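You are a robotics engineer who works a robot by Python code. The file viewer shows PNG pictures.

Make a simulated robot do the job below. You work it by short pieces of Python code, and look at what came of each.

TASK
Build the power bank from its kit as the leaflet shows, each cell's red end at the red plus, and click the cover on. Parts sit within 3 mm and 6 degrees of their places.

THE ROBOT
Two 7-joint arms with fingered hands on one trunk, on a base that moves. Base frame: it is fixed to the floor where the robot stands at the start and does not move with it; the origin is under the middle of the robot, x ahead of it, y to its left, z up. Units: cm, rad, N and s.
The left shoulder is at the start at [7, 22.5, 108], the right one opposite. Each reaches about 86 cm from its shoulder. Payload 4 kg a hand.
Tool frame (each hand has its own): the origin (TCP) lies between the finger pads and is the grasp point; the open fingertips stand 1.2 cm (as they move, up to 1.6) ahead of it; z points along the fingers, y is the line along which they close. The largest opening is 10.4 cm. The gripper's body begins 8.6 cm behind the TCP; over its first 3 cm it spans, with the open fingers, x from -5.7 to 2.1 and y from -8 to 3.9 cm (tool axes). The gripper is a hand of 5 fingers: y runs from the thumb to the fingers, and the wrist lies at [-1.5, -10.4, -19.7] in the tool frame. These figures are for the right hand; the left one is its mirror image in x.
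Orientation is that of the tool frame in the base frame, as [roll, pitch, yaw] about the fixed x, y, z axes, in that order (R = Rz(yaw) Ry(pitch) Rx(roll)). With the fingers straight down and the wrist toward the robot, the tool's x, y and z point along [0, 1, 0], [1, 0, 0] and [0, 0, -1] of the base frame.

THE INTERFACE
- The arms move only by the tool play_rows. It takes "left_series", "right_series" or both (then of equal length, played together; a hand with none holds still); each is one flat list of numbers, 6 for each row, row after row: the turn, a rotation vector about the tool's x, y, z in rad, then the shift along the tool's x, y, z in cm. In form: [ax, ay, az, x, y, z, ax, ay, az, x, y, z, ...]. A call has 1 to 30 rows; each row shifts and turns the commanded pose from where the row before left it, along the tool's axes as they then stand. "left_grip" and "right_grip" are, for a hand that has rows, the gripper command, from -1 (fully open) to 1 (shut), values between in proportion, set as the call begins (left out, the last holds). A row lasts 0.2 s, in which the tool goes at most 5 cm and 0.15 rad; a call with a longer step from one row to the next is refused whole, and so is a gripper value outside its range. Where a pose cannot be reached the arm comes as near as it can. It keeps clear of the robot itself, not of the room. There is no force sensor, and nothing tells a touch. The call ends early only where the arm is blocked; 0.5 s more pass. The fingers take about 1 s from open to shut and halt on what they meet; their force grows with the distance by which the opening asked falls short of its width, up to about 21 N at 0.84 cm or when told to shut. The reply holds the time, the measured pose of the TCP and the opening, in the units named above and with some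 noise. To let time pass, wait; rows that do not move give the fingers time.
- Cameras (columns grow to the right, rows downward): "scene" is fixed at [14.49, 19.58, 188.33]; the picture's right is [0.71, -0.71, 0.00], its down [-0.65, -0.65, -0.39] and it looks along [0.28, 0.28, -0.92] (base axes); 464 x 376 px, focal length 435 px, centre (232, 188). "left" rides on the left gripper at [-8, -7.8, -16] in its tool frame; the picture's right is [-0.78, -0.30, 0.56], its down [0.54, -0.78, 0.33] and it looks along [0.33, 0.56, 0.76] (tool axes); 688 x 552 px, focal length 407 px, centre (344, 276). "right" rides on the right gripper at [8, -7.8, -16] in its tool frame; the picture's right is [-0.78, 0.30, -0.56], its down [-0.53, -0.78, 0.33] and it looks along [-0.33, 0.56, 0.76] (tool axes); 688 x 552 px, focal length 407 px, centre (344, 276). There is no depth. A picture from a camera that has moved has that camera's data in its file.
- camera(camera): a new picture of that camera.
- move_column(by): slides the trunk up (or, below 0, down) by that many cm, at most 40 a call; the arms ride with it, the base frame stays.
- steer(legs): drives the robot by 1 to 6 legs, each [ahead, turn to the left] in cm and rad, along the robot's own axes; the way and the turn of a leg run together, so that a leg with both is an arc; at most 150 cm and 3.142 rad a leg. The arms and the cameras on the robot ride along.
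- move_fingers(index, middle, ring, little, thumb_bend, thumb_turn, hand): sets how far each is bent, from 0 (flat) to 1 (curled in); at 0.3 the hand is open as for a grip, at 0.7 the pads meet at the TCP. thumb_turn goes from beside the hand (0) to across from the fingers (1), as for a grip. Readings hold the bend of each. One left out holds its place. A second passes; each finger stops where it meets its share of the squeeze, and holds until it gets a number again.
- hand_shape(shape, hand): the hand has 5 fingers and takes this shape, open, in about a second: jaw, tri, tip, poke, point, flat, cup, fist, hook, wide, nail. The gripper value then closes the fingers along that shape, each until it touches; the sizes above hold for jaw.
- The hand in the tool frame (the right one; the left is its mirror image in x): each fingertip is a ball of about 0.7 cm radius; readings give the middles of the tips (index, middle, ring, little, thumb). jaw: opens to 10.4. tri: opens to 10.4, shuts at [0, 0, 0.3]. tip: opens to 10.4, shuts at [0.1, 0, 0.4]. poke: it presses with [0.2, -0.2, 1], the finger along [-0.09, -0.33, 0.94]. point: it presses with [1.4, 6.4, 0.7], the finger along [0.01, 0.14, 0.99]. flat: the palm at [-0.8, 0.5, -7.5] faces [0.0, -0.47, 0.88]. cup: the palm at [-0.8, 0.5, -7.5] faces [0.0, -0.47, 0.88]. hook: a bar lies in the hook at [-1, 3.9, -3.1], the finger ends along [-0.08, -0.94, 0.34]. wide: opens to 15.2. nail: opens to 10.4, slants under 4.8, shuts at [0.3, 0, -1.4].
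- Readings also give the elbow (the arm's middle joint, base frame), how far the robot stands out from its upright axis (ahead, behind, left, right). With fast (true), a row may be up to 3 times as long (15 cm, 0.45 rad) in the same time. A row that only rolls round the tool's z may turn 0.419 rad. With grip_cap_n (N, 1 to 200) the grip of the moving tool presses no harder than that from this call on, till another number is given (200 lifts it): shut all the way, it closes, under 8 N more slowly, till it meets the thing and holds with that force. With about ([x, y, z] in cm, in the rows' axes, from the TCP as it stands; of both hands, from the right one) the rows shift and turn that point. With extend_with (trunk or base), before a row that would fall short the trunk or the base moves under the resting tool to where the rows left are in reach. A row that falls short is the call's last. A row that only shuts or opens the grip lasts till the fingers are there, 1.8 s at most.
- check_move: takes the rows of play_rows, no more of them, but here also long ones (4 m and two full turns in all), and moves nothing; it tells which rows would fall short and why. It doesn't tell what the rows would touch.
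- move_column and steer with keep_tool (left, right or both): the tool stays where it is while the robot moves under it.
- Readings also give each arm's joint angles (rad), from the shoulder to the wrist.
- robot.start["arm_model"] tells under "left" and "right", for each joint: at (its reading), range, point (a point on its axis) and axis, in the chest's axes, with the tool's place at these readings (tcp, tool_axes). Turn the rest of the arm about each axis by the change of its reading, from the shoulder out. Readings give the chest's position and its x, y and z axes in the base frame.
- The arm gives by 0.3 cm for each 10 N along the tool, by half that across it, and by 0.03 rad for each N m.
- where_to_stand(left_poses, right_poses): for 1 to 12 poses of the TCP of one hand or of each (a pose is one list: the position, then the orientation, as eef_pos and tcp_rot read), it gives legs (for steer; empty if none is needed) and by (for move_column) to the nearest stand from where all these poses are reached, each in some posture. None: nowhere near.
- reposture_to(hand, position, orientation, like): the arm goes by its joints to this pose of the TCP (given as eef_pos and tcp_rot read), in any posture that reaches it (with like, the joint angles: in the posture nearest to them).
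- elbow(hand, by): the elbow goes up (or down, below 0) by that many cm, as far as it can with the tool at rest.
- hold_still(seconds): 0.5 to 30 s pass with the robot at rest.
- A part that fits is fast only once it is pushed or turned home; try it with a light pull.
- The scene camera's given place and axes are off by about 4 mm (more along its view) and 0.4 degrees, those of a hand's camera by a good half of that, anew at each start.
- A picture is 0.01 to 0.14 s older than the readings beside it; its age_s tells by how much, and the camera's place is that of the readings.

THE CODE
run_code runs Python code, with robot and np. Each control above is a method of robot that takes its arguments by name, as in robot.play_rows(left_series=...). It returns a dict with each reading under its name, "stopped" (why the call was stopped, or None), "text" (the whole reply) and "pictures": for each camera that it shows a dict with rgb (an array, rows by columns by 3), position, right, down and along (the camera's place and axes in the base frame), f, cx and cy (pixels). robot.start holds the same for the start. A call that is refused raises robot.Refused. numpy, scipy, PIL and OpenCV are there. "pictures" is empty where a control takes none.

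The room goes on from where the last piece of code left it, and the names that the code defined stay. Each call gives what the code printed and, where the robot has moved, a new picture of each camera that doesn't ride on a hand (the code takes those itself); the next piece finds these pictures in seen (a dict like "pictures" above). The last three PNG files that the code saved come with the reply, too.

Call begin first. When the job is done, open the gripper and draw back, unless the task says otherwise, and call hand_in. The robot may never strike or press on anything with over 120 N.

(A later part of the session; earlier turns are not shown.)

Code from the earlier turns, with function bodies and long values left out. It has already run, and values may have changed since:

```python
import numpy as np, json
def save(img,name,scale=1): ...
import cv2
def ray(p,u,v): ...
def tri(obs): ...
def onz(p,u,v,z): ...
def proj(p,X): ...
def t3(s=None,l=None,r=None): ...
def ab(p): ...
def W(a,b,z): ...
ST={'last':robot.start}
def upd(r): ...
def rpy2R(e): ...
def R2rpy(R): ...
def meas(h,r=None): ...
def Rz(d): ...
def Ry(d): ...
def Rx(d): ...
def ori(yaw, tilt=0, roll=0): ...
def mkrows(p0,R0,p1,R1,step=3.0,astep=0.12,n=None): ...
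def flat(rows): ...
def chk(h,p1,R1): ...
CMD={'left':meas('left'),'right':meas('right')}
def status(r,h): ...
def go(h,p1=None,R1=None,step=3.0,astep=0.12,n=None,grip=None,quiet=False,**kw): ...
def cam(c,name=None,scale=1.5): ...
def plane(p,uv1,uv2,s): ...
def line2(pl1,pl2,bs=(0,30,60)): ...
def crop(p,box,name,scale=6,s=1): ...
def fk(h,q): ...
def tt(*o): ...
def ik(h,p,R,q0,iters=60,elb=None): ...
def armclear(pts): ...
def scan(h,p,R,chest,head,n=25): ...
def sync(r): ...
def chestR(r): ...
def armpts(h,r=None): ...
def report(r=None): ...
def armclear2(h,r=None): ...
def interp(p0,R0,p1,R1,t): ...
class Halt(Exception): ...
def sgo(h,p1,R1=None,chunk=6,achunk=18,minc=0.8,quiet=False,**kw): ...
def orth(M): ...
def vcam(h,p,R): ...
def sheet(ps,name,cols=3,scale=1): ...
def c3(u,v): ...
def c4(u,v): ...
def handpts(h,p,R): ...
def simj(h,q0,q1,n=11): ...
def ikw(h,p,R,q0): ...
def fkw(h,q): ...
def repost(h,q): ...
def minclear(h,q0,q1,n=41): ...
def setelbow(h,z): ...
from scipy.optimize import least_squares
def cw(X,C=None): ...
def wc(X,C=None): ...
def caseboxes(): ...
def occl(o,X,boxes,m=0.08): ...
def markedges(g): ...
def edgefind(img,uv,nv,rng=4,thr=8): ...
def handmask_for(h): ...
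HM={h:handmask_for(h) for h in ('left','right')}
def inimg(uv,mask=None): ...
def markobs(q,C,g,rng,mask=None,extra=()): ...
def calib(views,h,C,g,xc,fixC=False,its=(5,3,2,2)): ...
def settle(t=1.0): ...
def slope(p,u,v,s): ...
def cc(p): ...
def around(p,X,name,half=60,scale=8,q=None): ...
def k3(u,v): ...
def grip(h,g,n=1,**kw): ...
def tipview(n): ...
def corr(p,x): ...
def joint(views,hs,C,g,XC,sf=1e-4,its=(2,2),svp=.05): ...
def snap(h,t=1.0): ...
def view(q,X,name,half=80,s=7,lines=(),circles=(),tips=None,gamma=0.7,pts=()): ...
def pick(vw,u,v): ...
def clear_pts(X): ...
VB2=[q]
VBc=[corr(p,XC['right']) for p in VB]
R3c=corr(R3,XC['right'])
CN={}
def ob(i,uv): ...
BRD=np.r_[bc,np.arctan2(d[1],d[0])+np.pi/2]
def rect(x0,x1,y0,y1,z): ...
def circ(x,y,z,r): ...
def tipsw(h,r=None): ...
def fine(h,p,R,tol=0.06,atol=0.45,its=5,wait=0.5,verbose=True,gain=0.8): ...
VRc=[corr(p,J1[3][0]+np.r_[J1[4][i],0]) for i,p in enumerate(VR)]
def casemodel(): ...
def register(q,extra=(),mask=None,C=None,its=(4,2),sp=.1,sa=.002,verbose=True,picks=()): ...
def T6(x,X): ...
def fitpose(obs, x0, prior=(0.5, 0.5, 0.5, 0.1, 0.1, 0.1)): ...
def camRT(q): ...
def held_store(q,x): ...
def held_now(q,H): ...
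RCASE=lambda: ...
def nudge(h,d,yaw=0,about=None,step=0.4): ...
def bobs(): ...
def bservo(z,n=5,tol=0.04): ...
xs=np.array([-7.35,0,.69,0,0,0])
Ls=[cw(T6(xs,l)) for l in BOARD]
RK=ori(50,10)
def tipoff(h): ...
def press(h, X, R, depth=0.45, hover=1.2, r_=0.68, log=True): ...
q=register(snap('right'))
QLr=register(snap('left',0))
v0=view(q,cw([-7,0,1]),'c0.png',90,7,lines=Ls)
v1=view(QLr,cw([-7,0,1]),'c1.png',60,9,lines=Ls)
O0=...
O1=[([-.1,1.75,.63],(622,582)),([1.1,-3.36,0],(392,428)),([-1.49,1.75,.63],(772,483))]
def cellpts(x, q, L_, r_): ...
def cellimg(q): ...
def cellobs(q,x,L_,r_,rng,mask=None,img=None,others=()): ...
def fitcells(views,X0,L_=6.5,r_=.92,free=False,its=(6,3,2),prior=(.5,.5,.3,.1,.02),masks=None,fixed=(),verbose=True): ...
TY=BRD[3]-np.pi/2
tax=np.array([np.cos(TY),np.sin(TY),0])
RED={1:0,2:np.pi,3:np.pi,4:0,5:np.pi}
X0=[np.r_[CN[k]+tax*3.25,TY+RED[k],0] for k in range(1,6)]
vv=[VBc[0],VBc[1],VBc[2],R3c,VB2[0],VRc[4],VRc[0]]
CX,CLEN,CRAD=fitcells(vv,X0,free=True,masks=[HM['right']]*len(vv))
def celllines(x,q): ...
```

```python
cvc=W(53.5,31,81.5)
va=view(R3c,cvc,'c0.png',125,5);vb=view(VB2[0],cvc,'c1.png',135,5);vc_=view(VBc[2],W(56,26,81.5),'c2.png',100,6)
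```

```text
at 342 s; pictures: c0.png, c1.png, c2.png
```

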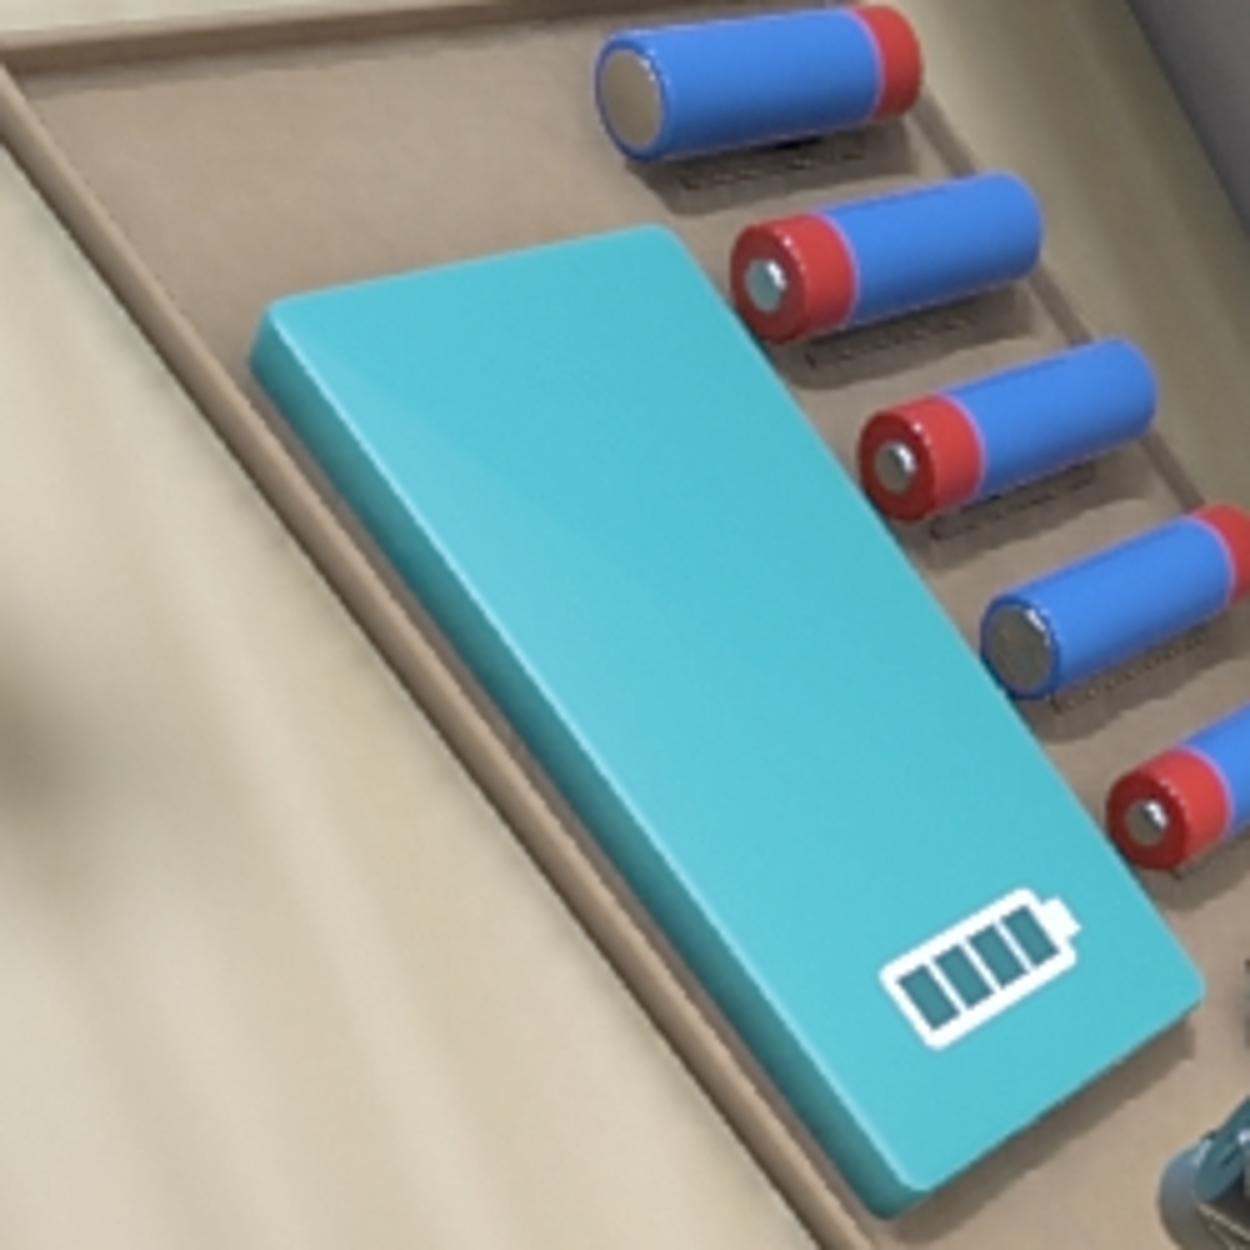

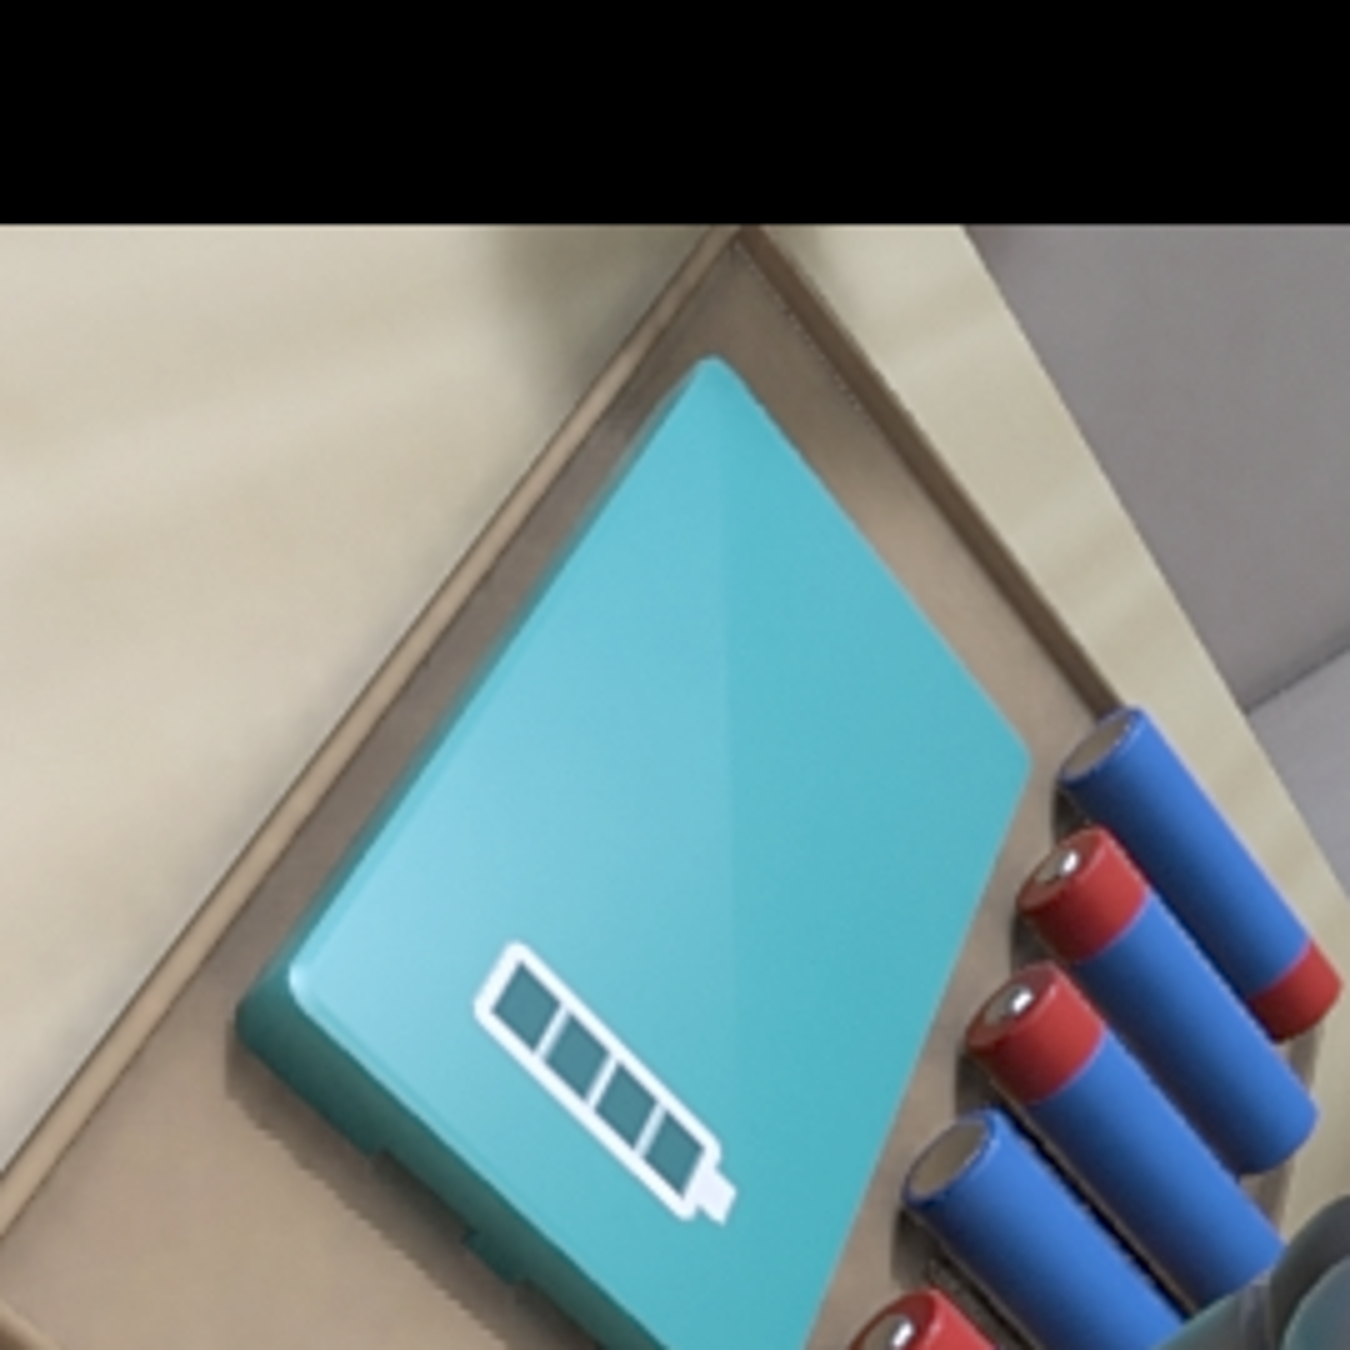

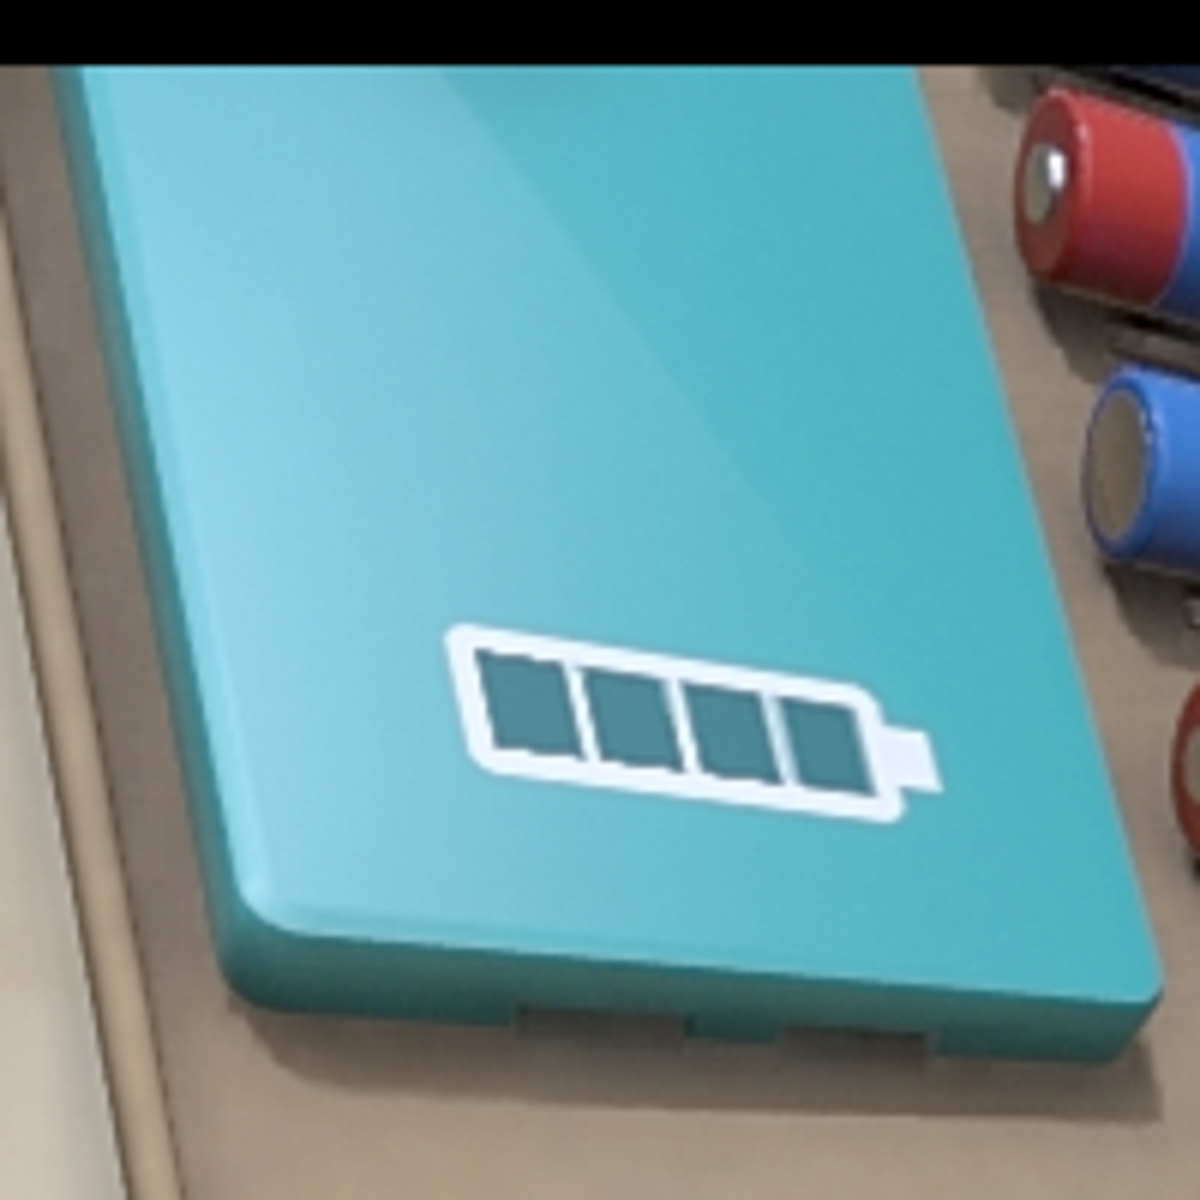

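```python
def tealimg(q):
    f=q['rgb'].astype(float);return np.clip((f[...,1]+f[...,2])/2-f[...,0],-15,200)
def covpts(dim):
    # cover frame: origin at the middle of its lower rim, x away from the ports
    hx,hy,hz=dim;c=.4;P_=[];D=[]
    for z,ins in ((0,0),(hz-.06,.06)):
        for s in (1,-1):
            for t in np.linspace(-hx+.7,hx-.7,20): P_.append([t,s*(hy-ins),z]);D.append([1,0,0])
            for t in np.linspace(-hy+.6,hy-.6,12):
                if z==0 and s==-1 and .3<abs(t)<1.95: continue
                P_.append([s*(hx-ins),t,z]);D.append([0,1,0])
    return np.array(P_),np.array(D,float)
def covobs(q,T,dim,rng,mask=None,thr=5):
    P_,D=covpts(dim);uv=proj(q,T(P_));hx,hy,hz=dim
    corners=np.array([[sx*(hx-i),sy*(hy-i),z] for sx in (1,-1) for sy in (1,-1) for z,i in ((0,0),(hz-.06,.06))])
    hull=cv2.convexHull(proj(q,T(corners)).astype(np.float32))
    dist=np.array([cv2.pointPolygonTest(hull,(float(a),float(b)),True) for a,b in uv])
    t=proj(q,T(P_+D*.05))-uv;nv=np.c_[t[:,1],-t[:,0]];nv/=np.linalg.norm(nv,axis=1)[:,None]
    nv*=np.sign(((proj(q,T(np.array([0,0,hz/2])))-uv)*nv).sum(1))[:,None]
    e,ok=edgefind(tealimg(q),uv,nv,rng,thr);ok&=(dist<.3)&inimg(uv,mask)
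    return np.where(ok)[0],e[ok],nv[ok]
def fitcover(views,x0,dim,free=False,its=(8,4,2),masks=None,prior=(1,1,.3,.01,.01,.1),frame=lambda X:X,verbose=True):
    x=np.array(x0,float);x0=x.copy();dim=np.array(dim,float)
    for rng in its:
        obs=[covobs(q,lambda X:frame(T6(x,X)),dim,rng,None if masks is None else masks[j]) for j,q in enumerate(views)]
        def res(z):
            P_=frame(T6(z[:6],covpts(z[6:] if free else dim)[0]));out=[]
            for q,(idx,e,nv) in zip(views,obs):
                rr=((proj(q,P_[idx])-e)*nv).sum(1)/.7;out.append(np.sign(rr)*np.sqrt(np.log1p(rr**2)))
            return np.concatenate(out+[(z[:6]-x0)/prior])
        s=least_squares(res,np.r_[x,dim if free else []],max_nfev=15);x=s.x[:6]
        if free: dim=s.x[6:]
    sd=np.sqrt(np.diag(np.linalg.inv(s.jac.T@s.jac)))
    if verbose: print('cover',x[:3],np.degrees(x[3:]),'dim',dim,'n',[len(o[0]) for o in obs],'rms',np.sqrt(np.mean(s.fun**2)).round(2),'sd',sd[:3],np.degrees(sd[3:6]),sd[6:])
    return x,dim
ic=[tri([pick(va,*a),pick(vb,*b),pick(vc_,*c)]) for a,b,c in [((895,980),(520,961),(475,647)),((935,1033),(490,1008),(497,750)),((1025,902),(705,1154),(855,708)),((1062,952),(680,1202),(877,797))]]
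for x,e in ic: print(wc(x,BRD),x[2],e)
cf=[onz(*pick(va,*uv),81.55) for uv in [(262,300),(668,220),(1208,992),(915,1197)]];print(wc(np.array(cf),BRD))
cc_=np.mean(cf,0);cc_[2]=80.45
vv=[R3c,VB2[0],VBc[0],VBc[1],VBc[2],VRc[4],VRc[0]]
COV,CDIM=fitcover(vv,np.r_[cc_,0,0,BRD[3]],[7.62,3.87,1.15],free=True,masks=[HM['right']]*7)
print(wc(COV[:3],BRD),ab(COV[:3]))
def covlines(dim): return [rect(-dim[0],dim[0],-dim[1],dim[1],0),rect(-dim[0],dim[0],-dim[1],dim[1],dim[2])]
view(R3c,cvc,'c0.png',125,4,lines=[T6(COV,l) for l in covlines(CDIM)]);
COVF=np.r_[COV[:3],COV[5]]
for k in range(5): print(k+1,wc(CX[k,:3],COVF))
```

```text
[ 4.22 10.09  0.44] 81.7286814378813 [0.08, 0.03, 0.05]
[ 3.24 10.11  0.48] 81.76991202905961 [0.06, 0.03, 0.03]
[4.25 6.86 0.35] 81.63679238114068 [0.07, 0.05, 0.06]
[3.27 6.9  0.41] 81.69652772015982 [0.06, 0.04, 0.05]
[[16.48 12.07  0.26]
 [16.47  4.44  0.26]
 [ 1.41  4.58  0.26]
 [ 1.41 12.12  0.26]]
cover [44.06 45.24 80.52] [ -0.02  -0.   121.03] dim [7.51 3.86 1.19] n [60, 43, 21, 0, 34, 28, 60] rms 0.63 sd [0.01 0.01 0.02] [0.17 0.25 0.1 ] [0.01 0.01 0.04]
[ 8.94  8.31 -0.77] [55.68 29.8  80.52]
1 [ 9.76 -8.15  0.94]
2 [ 6.19 -8.33  0.91]
3 [ 2.53 -8.15  1.07]
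4 [-0.86 -8.25  0.9 ]
5 [-4.48 -8.4   0.86]
at 342 s; pictures: c0.png
```

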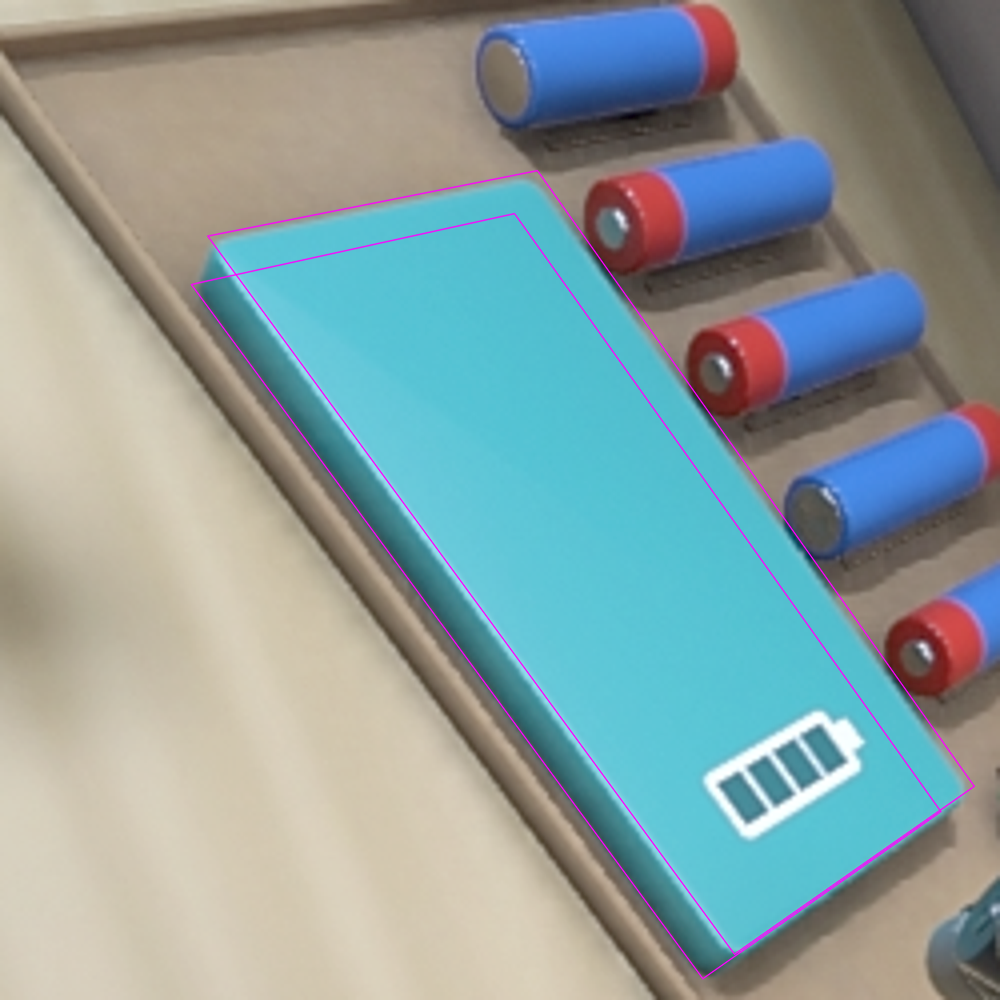

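```python
nr=cw([-12.5,5,0],COVF);fr=cw([-12.5,-13,0],COVF)
va=view(VBc[1],fr,'c0.png',50,8);vb=view(VBc[0],fr,'c1.png',50,8);vc_=view(VRc[4],fr,'c2.png',50,8)
```

```text
at 342 s; pictures: c0.png, c1.png, c2.png
```

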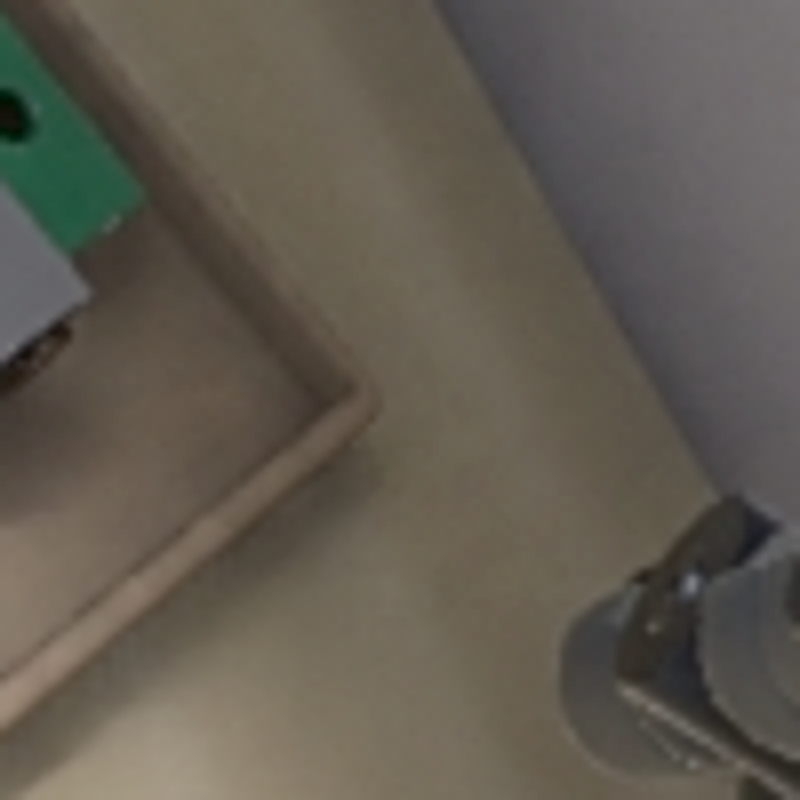

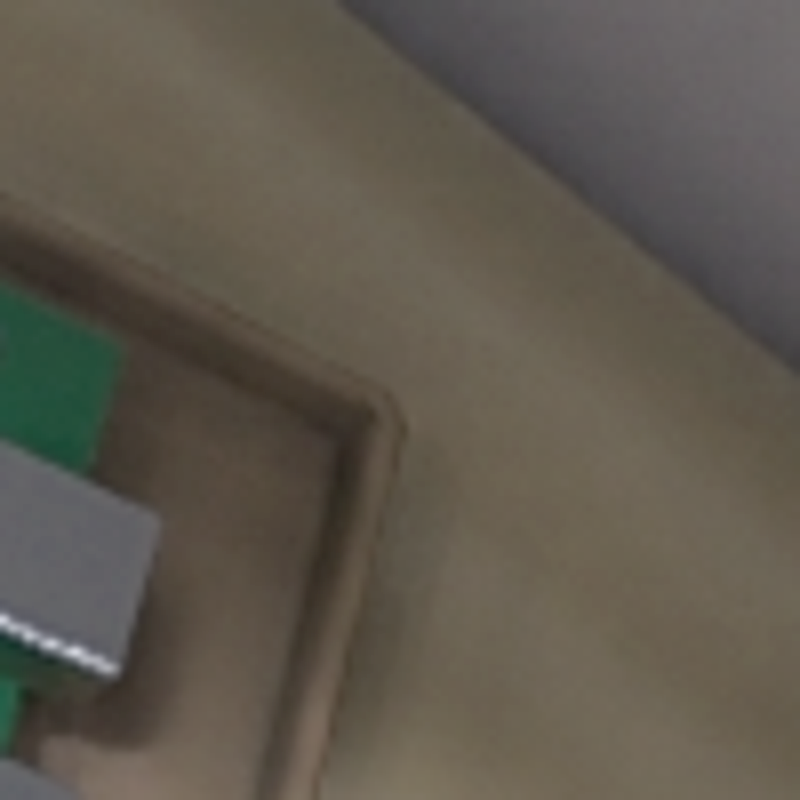

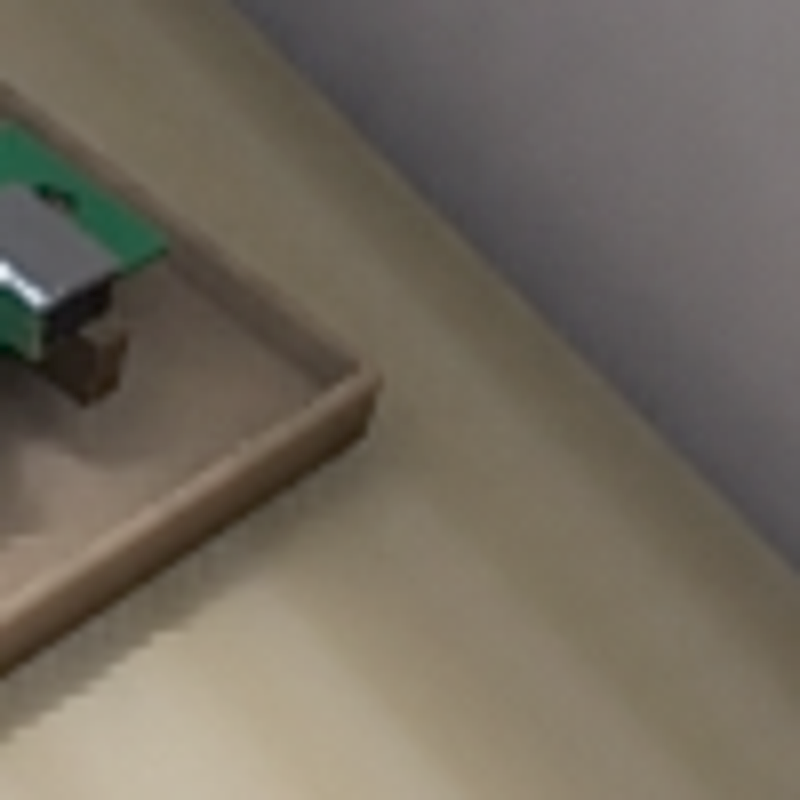

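```python
x,e=tri([pick(va,356,388),pick(vb,374,406),pick(vc_,362,372)]);print('inner top',wc(x,COVF),e)
x,e=tri([pick(va,325,402),pick(vb,338,432),pick(vc_,330,392)]);print('inner bottom',wc(x,COVF),e)
x,e=tri([(R3c,660/2,618/2),(VB2[0],366/2,421/2),(VRc[4],311/2,333/2)]);print('near right top',wc(x,COVF),e)
print(wc(onz(R3c,234/2,39/2,81.0),COVF))
TR=[cw(rect(-12.1,12.2,-12.65,5.0,.5),COVF),cw(rect(-12.1,12.2,-12.65,5.0,0),COVF)]
view(R3c,cw([0,-3,0],COVF),'c0.png',190,3,lines=TR);view(VB2[0],cw([-4,0,0],COVF),'c1.png',150,4,lines=TR);
```

```text
inner top [-12.18 -12.57   0.25] [0.09, 0.07, 0.03]
inner bottom [-12.05 -12.35   0.02] [0.1, 0.08, 0.07]
near right top [-12.18   4.58   0.14] [0.11, 0.07, 0.04]
[12.16  4.65  0.48]
at 342 s; pictures: c0.png, c1.png
```

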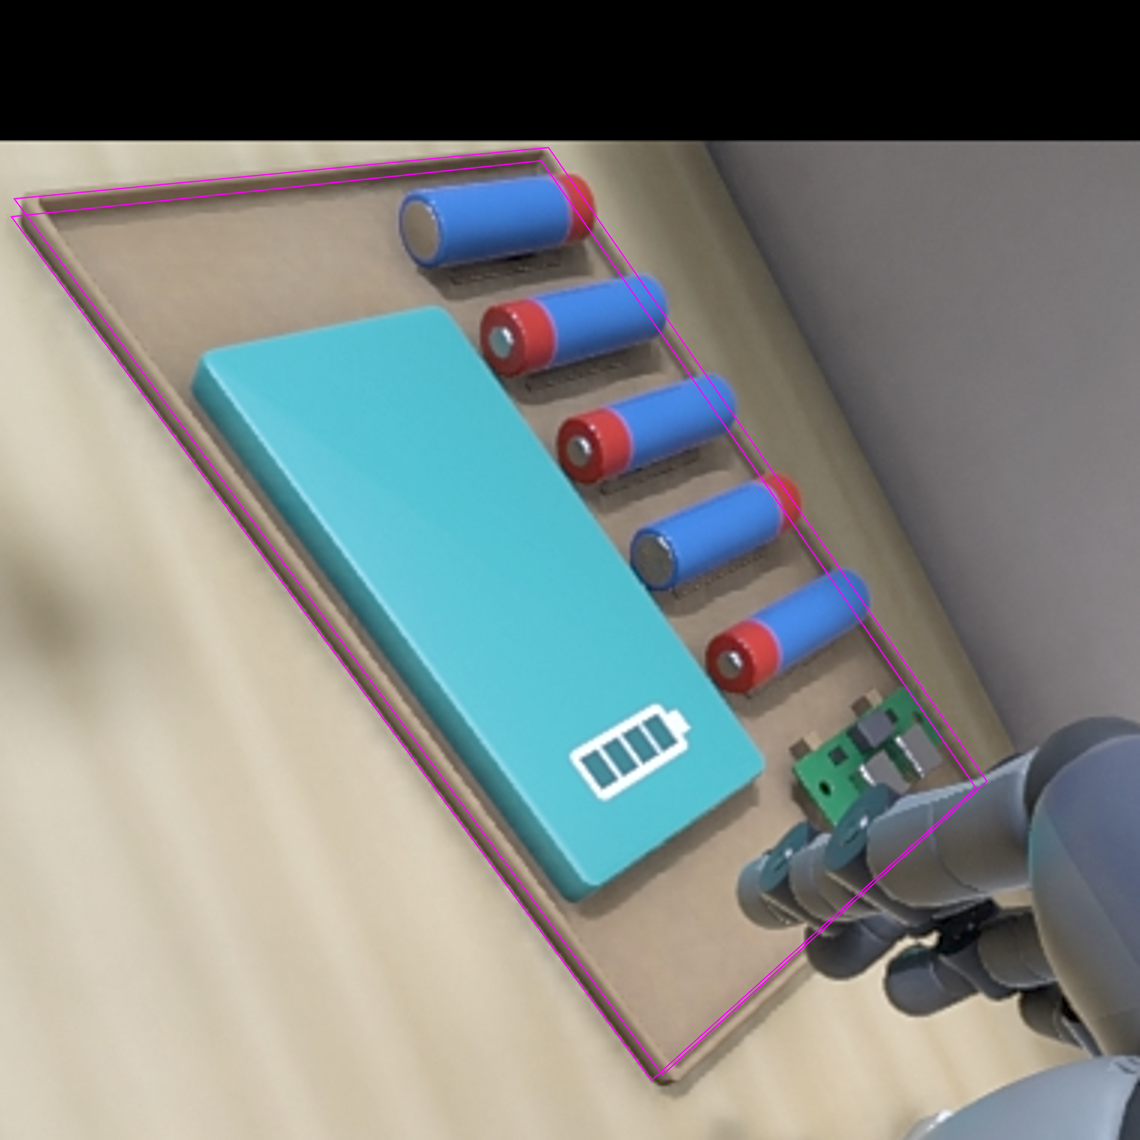

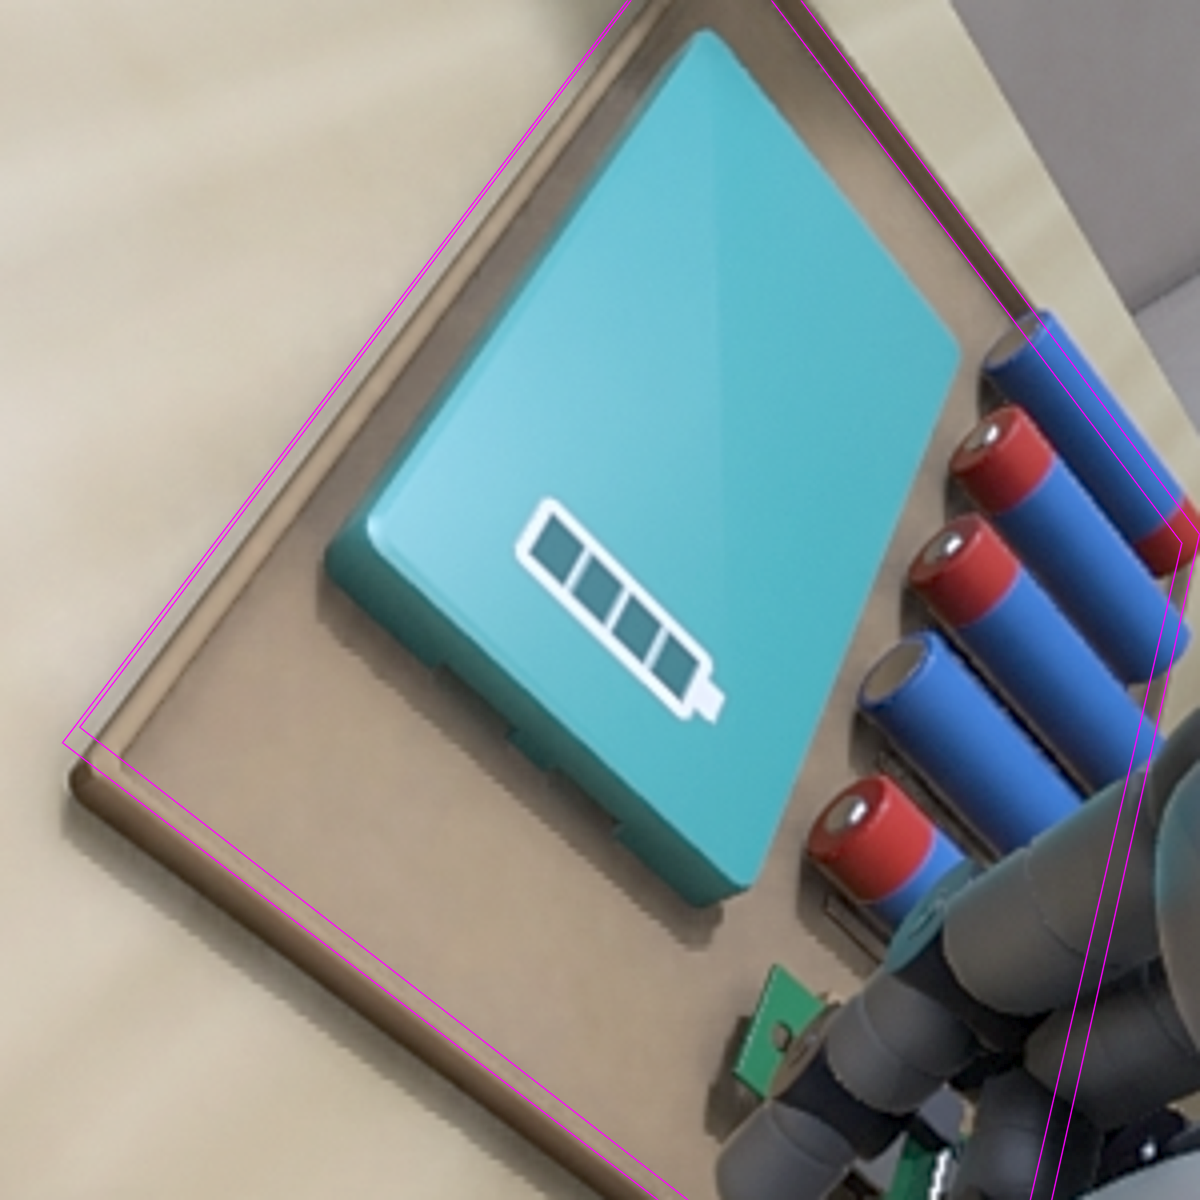

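```python
sgo('left',W(47,32,89),ori(-40,20),chunk=6,quiet=True)
sgo('left',W(48,50,89),ori(-45,20),chunk=6)
upd(robot.hand_shape(shape='tip',hand='right'))
r=grip('right',-0.37,grip_cap_n=10);r=settle(.7);print(r['right_width'],r['right_fingertips'])
def midtool(h): T=np.array(ST['last'][h+'_fingertips']);return (T[0]+T[4])/2
TYD=np.degrees(TY)
def cellframe(x):
    a=x[3] if np.cos(x[3]-TY)>0 else x[3]-np.pi
    return np.r_[x[:3],a]
CF=cellframe(CX[4]);RGc=ori(np.degrees(CF[3]))
sgo('right',W(58,14,84.5),RGc,chunk=5,minc=.3,quiet=True)
sgo('right',cw([0,0,2.6],CF)-RGc@midtool('right'),RGc,chunk=4,minc=.3)
q=snap('right');save(q['rgb'],'right.png',1.5);QA=q
```

```text
left t 347.5 stop None pos [30.78 62.31 89.  ] abz [48.18 50.09 89.  ] rpy [159.68  -0.06  44.69] w 3.11 elbow [11.77 67.88 96.68] err [0.15 0.14 0.  ] [-0.18 -0.26 -0.31]
   clear [ 9.72 28.47 22.21] q [ 1.14  1.57 -0.9   1.79  2.44 -1.21 -1.  ]
7.05 [[0.04, 4.28, 0.39], [-0.91, -0.26, -4.7], [-2.43, -0.68, -5.52], [-3.6, -0.83, -6.09], [0.04, -4.42, 0.36]]
right t 357.3 stop None pos [53.78 45.76 84.32] abz [65.1  27.36 84.32] rpy [-179.74    0.06  121.3 ] w 7.05 elbow [48.14 -6.47 99.98] err [ 0.14  0.02 -0.03] [-0.19  0.2   0.15]
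   clear [ 2.38 15.11 12.17] q [ 1.68  0.03 -1.47  1.35  1.06 -1.44  1.17]
at 358 s; pictures: scene, right.png
```

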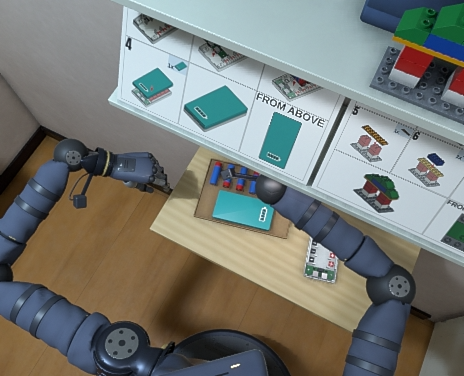

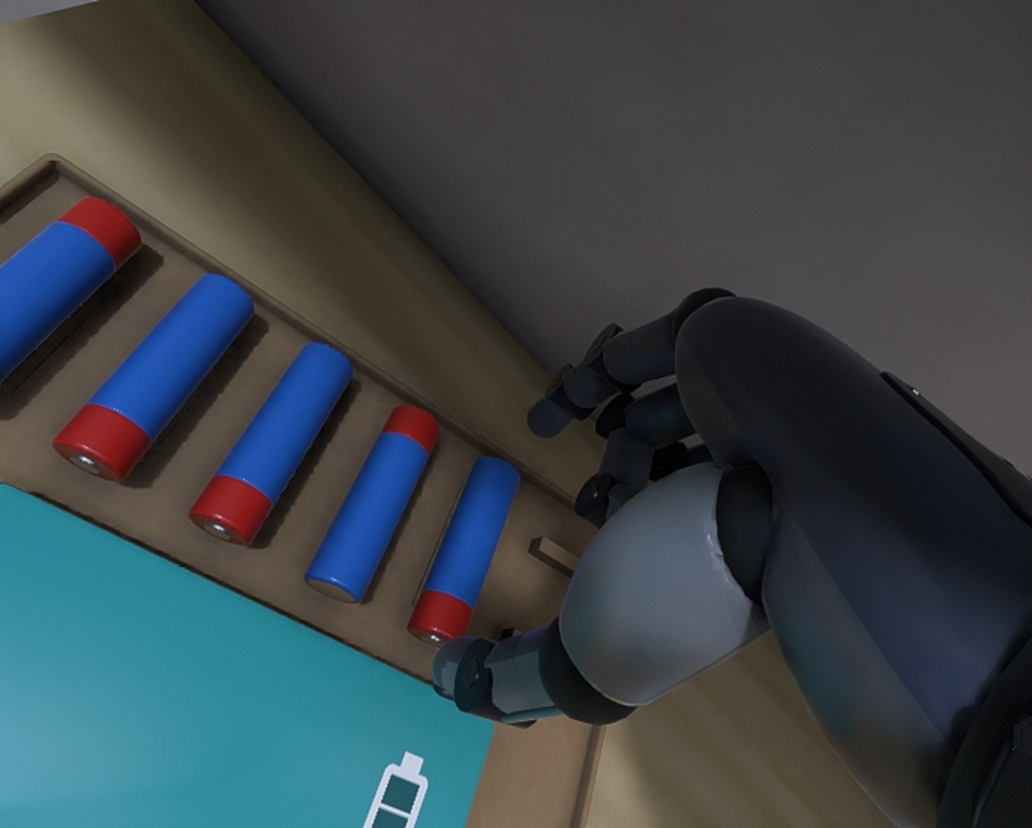

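```python
def tipmask(q,h=None):
    # hand region in its own camera
    h=h or q['h'];m=np.zeros((552,688),np.uint8)
    poly=np.array([[345,272],[365,240],[400,208],[470,185],[560,225],[688,330],[688,552],[540,552],[510,425],[420,487],[330,485],[283,465],[288,425],[360,408],[372,370],[385,345],[380,300],[360,298]])
    cv2.fillPoly(m,[poly],1);m=m.astype(bool);return m if h=='right' else m[:,::-1]
CZ=81.42
X0=CX.copy();X0[:,2]=CZ;X0[:,4]=0
CX2,l_,r_=fitcells([QA],X0,CLEN,CRAD,prior=(.5,.5,.005,.1,.001),masks=[tipmask(QA)],free=True)
for k in range(5): print(k+1,wc(CX2[k,:3],COVF),np.degrees(CX2[k,3:]),wc(CX[k,:3],COVF))
view(QA,CX2[3,:3],'c0.png',130,5,lines=sum([celllines(x,QA) for x in CX2],[])+[T6(COV,l) for l in covlines(CDIM)],tips='right');
```

```text
L,r 6.085950742008476 0.9047519073725993 n [[20, 39, 39, 40, 37]] rms 0.44 sd [0.02 0.01 0.   0.01 0.  ]
1 [ 9.85 -8.4   0.9 ] [30.78 -0.  ] [ 9.76 -8.15  0.94]
2 [ 6.23 -8.5   0.9 ] [211.05   0.  ] [ 6.19 -8.33  0.91]
3 [ 2.62 -8.5   0.9 ] [211.14   0.  ] [ 2.53 -8.15  1.07]
4 [-0.98 -8.39  0.9 ] [30.99 -0.  ] [-0.86 -8.25  0.9 ]
5 [-4.59 -8.49  0.9 ] [210.97  -0.  ] [-4.48 -8.4   0.86]
at 358 s; pictures: c0.png
```

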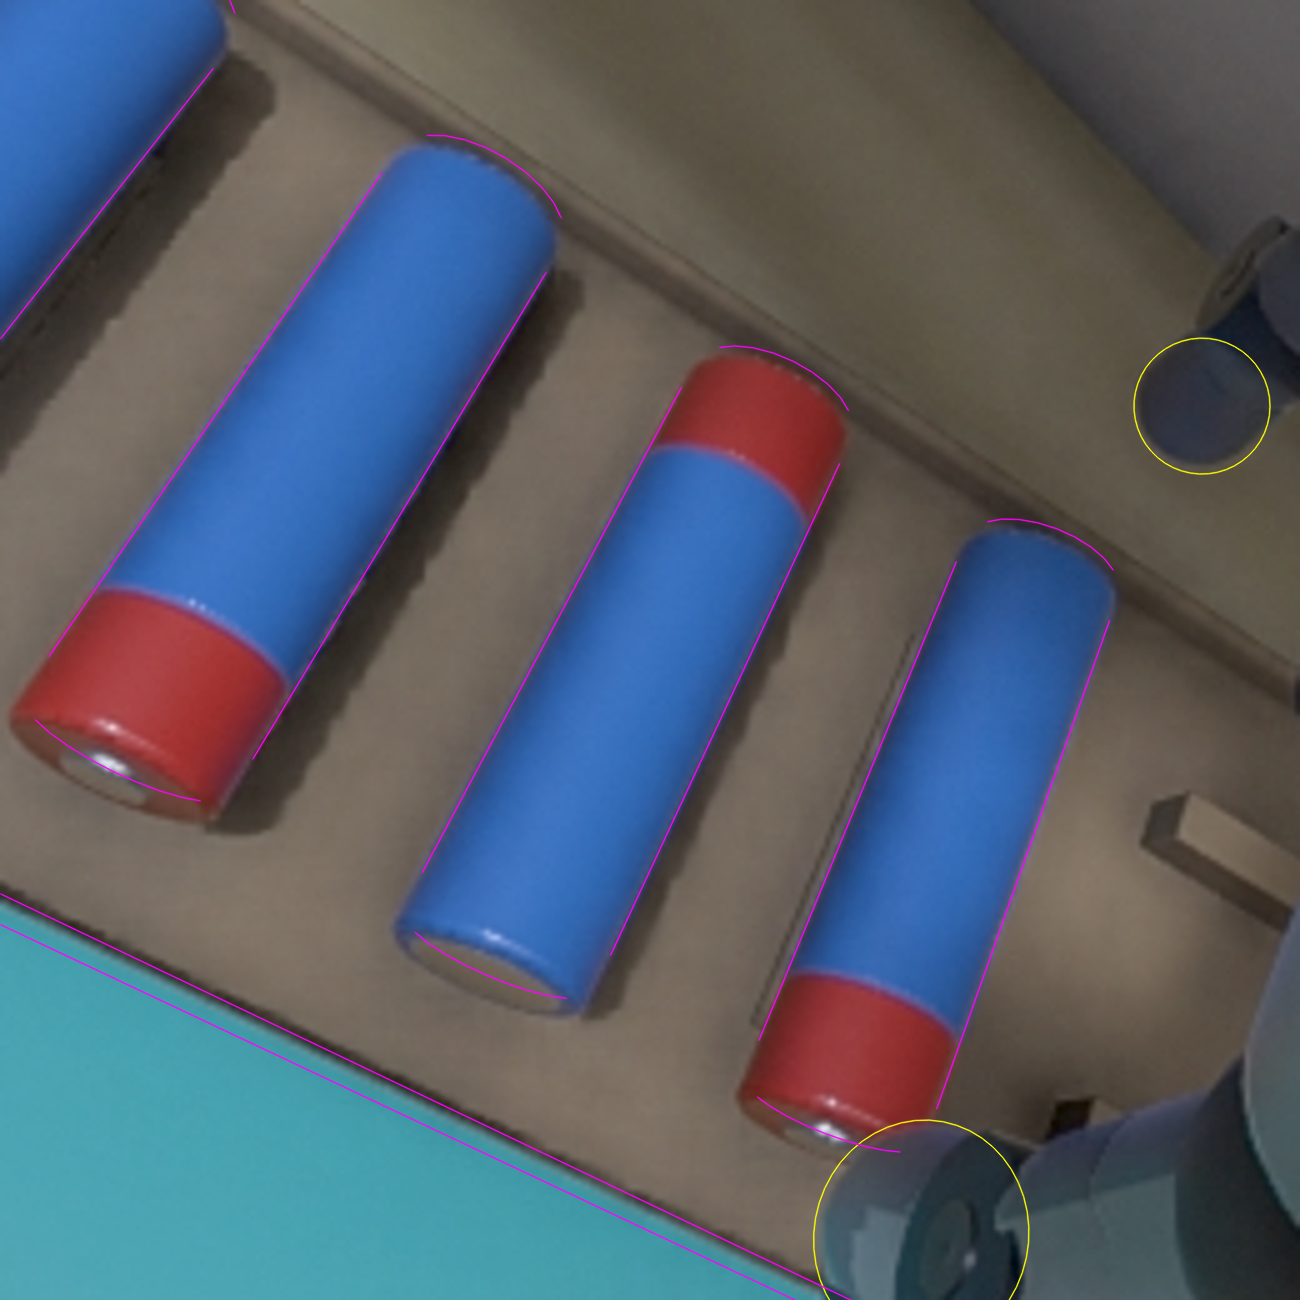

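```python
CG=np.array([-3.22,3.12,1.9,0.905])  # blue end, red shoulder, colour boundary, radius
def cellpts(x,q,g):
    ax=np.array([np.cos(x[3])*np.cos(x[4]),np.sin(x[3])*np.cos(x[4]),np.sin(x[4])]);c=x[:3];r_=g[3]
    d=q['position']-c;dp=d-ax*(d@ax);D=np.linalg.norm(dp);e1=dp/D;e2=np.cross(ax,e1)
    ca=r_/D;sa=np.sqrt(1-ca*ca);t=np.linspace(g[0]+.4,g[1]-.4,12);an=np.linspace(-1,1,9)
    arc=np.outer(np.cos(an),e1)+np.outer(np.sin(an),e2)
    segs=[c+np.outer(t,ax)+(ca*e1+s*sa*e2)*r_ for s in (1,-1)]
    segs+=[c+ax*(g[0]+.03)+arc*(r_-.03),c+ax*(g[1]-.03)+arc*(r_-.03),c+ax*g[2]+arc*r_]
    along=d@ax
    use=np.r_[np.ones(24,bool),np.full(9,along>g[0]),np.full(9,along<g[1]),np.ones(9,bool)]
    return np.concatenate(segs),use,ax
SL=(slice(0,12),slice(12,24),slice(24,33),slice(33,42),slice(42,51))
def cellimgs(q):
    f=q['rgb'].astype(float);return cellimg(q),f[...,0]-f[...,2]
def cellobs(q,x,g,rng,mask,imgs,others=(),hide=None):
    P_,use,ax=cellpts(x,q,g);uv=proj(q,P_);nv=np.zeros_like(uv)
    for sl in SL:
        t=np.gradient(uv[sl],axis=0);n=np.c_[t[:,1],-t[:,0]];nv[sl]=n/np.linalg.norm(n,axis=1)[:,None]
    ref=proj(q,x[:3])-uv;ref[24:33]=proj(q,P_[24:33]+ax*.1)-uv[24:33];ref[33:42]=proj(q,P_[33:42]-ax*.1)-uv[33:42];ref[42:]=proj(q,P_[42:]+ax*.1)-uv[42:]
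    nv*=np.sign((ref*nv).sum(1))[:,None]
    e,ok=edgefind(imgs[0],uv,nv,rng,6);e2,ok2=edgefind(imgs[1],uv[42:],nv[42:],rng,15);e[42:]=e2;ok[42:]=ok2
    ok&=inimg(uv,mask)&use
    d=P_-q['position'];D=np.linalg.norm(d,axis=1);d/=D[:,None]
    for xo in others:
        a=np.array([np.cos(xo[3]),np.sin(xo[3]),0]);w=xo[:3]+np.outer(np.linspace(-2.9,2.9,15),a)-q['position']
        dist=np.linalg.norm(np.cross(d[:,None,:],w[None]),axis=2).min(1);near=dist<g[3]+.15
        if np.linalg.norm(xo[:3]-q['position'])>np.linalg.norm(x[:3]-q['position']): near[42:]=False
        ok&=~near
    if hide is not None:
        for X_,rad in hide:
            w=X_-q['position'];ok&=~((np.linalg.norm(np.cross(d,w),axis=1)<rad)&(d@w<D+.3))
    return np.where(ok)[0],e[ok],nv[ok]
def fitcells(views,X0,g=None,free=False,its=(6,3,2),prior=(.5,.5,.3,.1,.02),masks=None,fixed=(),verbose=True,hide=None):
    g=(CG if g is None else g).copy();g0=g.copy()
    X=np.array(X0,float);X0=X.copy();n=len(X);imgs=[cellimgs(q) for q in views]
    for rng in its:
        obs=[[cellobs(q,X[k],g,rng,None if masks is None else masks[j],imgs[j],[X[m] for m in range(n) if m!=k]+list(fixed),hide) for k in range(n)] for j,q in enumerate(views)]
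        def res(z):
            XX=z[:5*n].reshape(n,5);gg=np.r_[g0[0],z[5*n:]] if free else g;out=[]
            for j,q in enumerate(views):
                for k in range(n):
                    idx,e,nv=obs[j][k]
                    if len(idx): 
                        rr=((proj(q,cellpts(XX[k],q,gg)[0][idx])-e)*nv).sum(1)/.7;out.append(np.sign(rr)*np.sqrt(np.log1p(rr**2)))
            return np.concatenate(out+[((XX-X0)/prior).ravel()])
        s=least_squares(res,np.r_[X.ravel(),g[1:] if free else []],max_nfev=12);X=s.x[:5*n].reshape(n,5)
        if free: g=np.r_[g0[0],s.x[5*n:]]
    sd=np.sqrt(np.diag(np.linalg.inv(s.jac.T@s.jac)))[:5*n].reshape(n,5)
    if verbose: print('g',g,'n',[[len(o[0]) for o in ob_] for ob_ in obs],'rms',np.sqrt(np.mean(s.fun**2)).round(2),'sd',sd.max(0))
    return X,g
def celllines(x,q): P_=cellpts(x,q,CG)[0];return [P_[sl] for sl in SL]
X0=np.array([np.r_[cw([9.84-3.607*k,-8.3,.9],COVF),TY+RED[k+1],0] for k in range(5)])
CX2,g_=fitcells([QA],X0,prior=(.5,.5,.005,.1,.001),masks=[tipmask(QA)],free=True,its=(8,4,2))
for k in range(5): print(k+1,wc(CX2[k,:3],COVF),np.degrees(CX2[k,3:]))
vv=[QA,VBc[0],VBc[1],VBc[2],VB2[0]]
CX3,g3=fitcells(vv,CX2,g_,prior=(.5,.5,.2,.1,.001),masks=[tipmask(QA)]+[HM['right']]*4,free=True,its=(5,3,2))
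for k in range(5): print(k+1,wc(CX3[k,:3],COVF),np.degrees(CX3[k,3:]))
CG=g_
view(QA,CX2[3,:3],'c0.png',130,5,lines=sum([celllines(x,QA) for x in CX2],[])+[T6(COV,l) for l in covlines(CDIM)],tips='right');
```

```text
g [-3.22  3.22  2.01  0.91] n [[31, 42, 42, 42, 41]] rms 0.33 sd [0.01 0.01 0.   0.01 0.  ]
1 [ 9.84 -8.23  0.9 ] [30.93 -0.  ]
2 [ 6.23 -8.33  0.9 ] [210.97   0.  ]
3 [ 2.62 -8.32  0.9 ] [211.02  -0.  ]
4 [-0.98 -8.21  0.9 ] [30.99 -0.  ]
5 [-4.59 -8.32  0.9 ] [211.03  -0.  ]
g [-3.22  3.18  1.97  0.9 ] n [[31, 42, 41, 42, 41], [0, 0, 6, 35, 36], [0, 0, 11, 14, 26], [0, 6, 30, 33, 34], [25, 18, 9, 5, 0]] rms 0.72 sd [0.01 0.02 0.03 0.01 0.  ]
1 [ 9.82 -8.23  0.96] [30.84 -0.  ]
2 [ 6.21 -8.27  1.  ] [210.98  -0.  ]
3 [ 2.63 -8.26  1.  ] [211.23   0.01]
4 [-0.93 -8.17  1.02] [31.72  0.01]
5 [-4.54 -8.26  0.99] [211.28  -0.01]
at 358 s; pictures: c0.png
```

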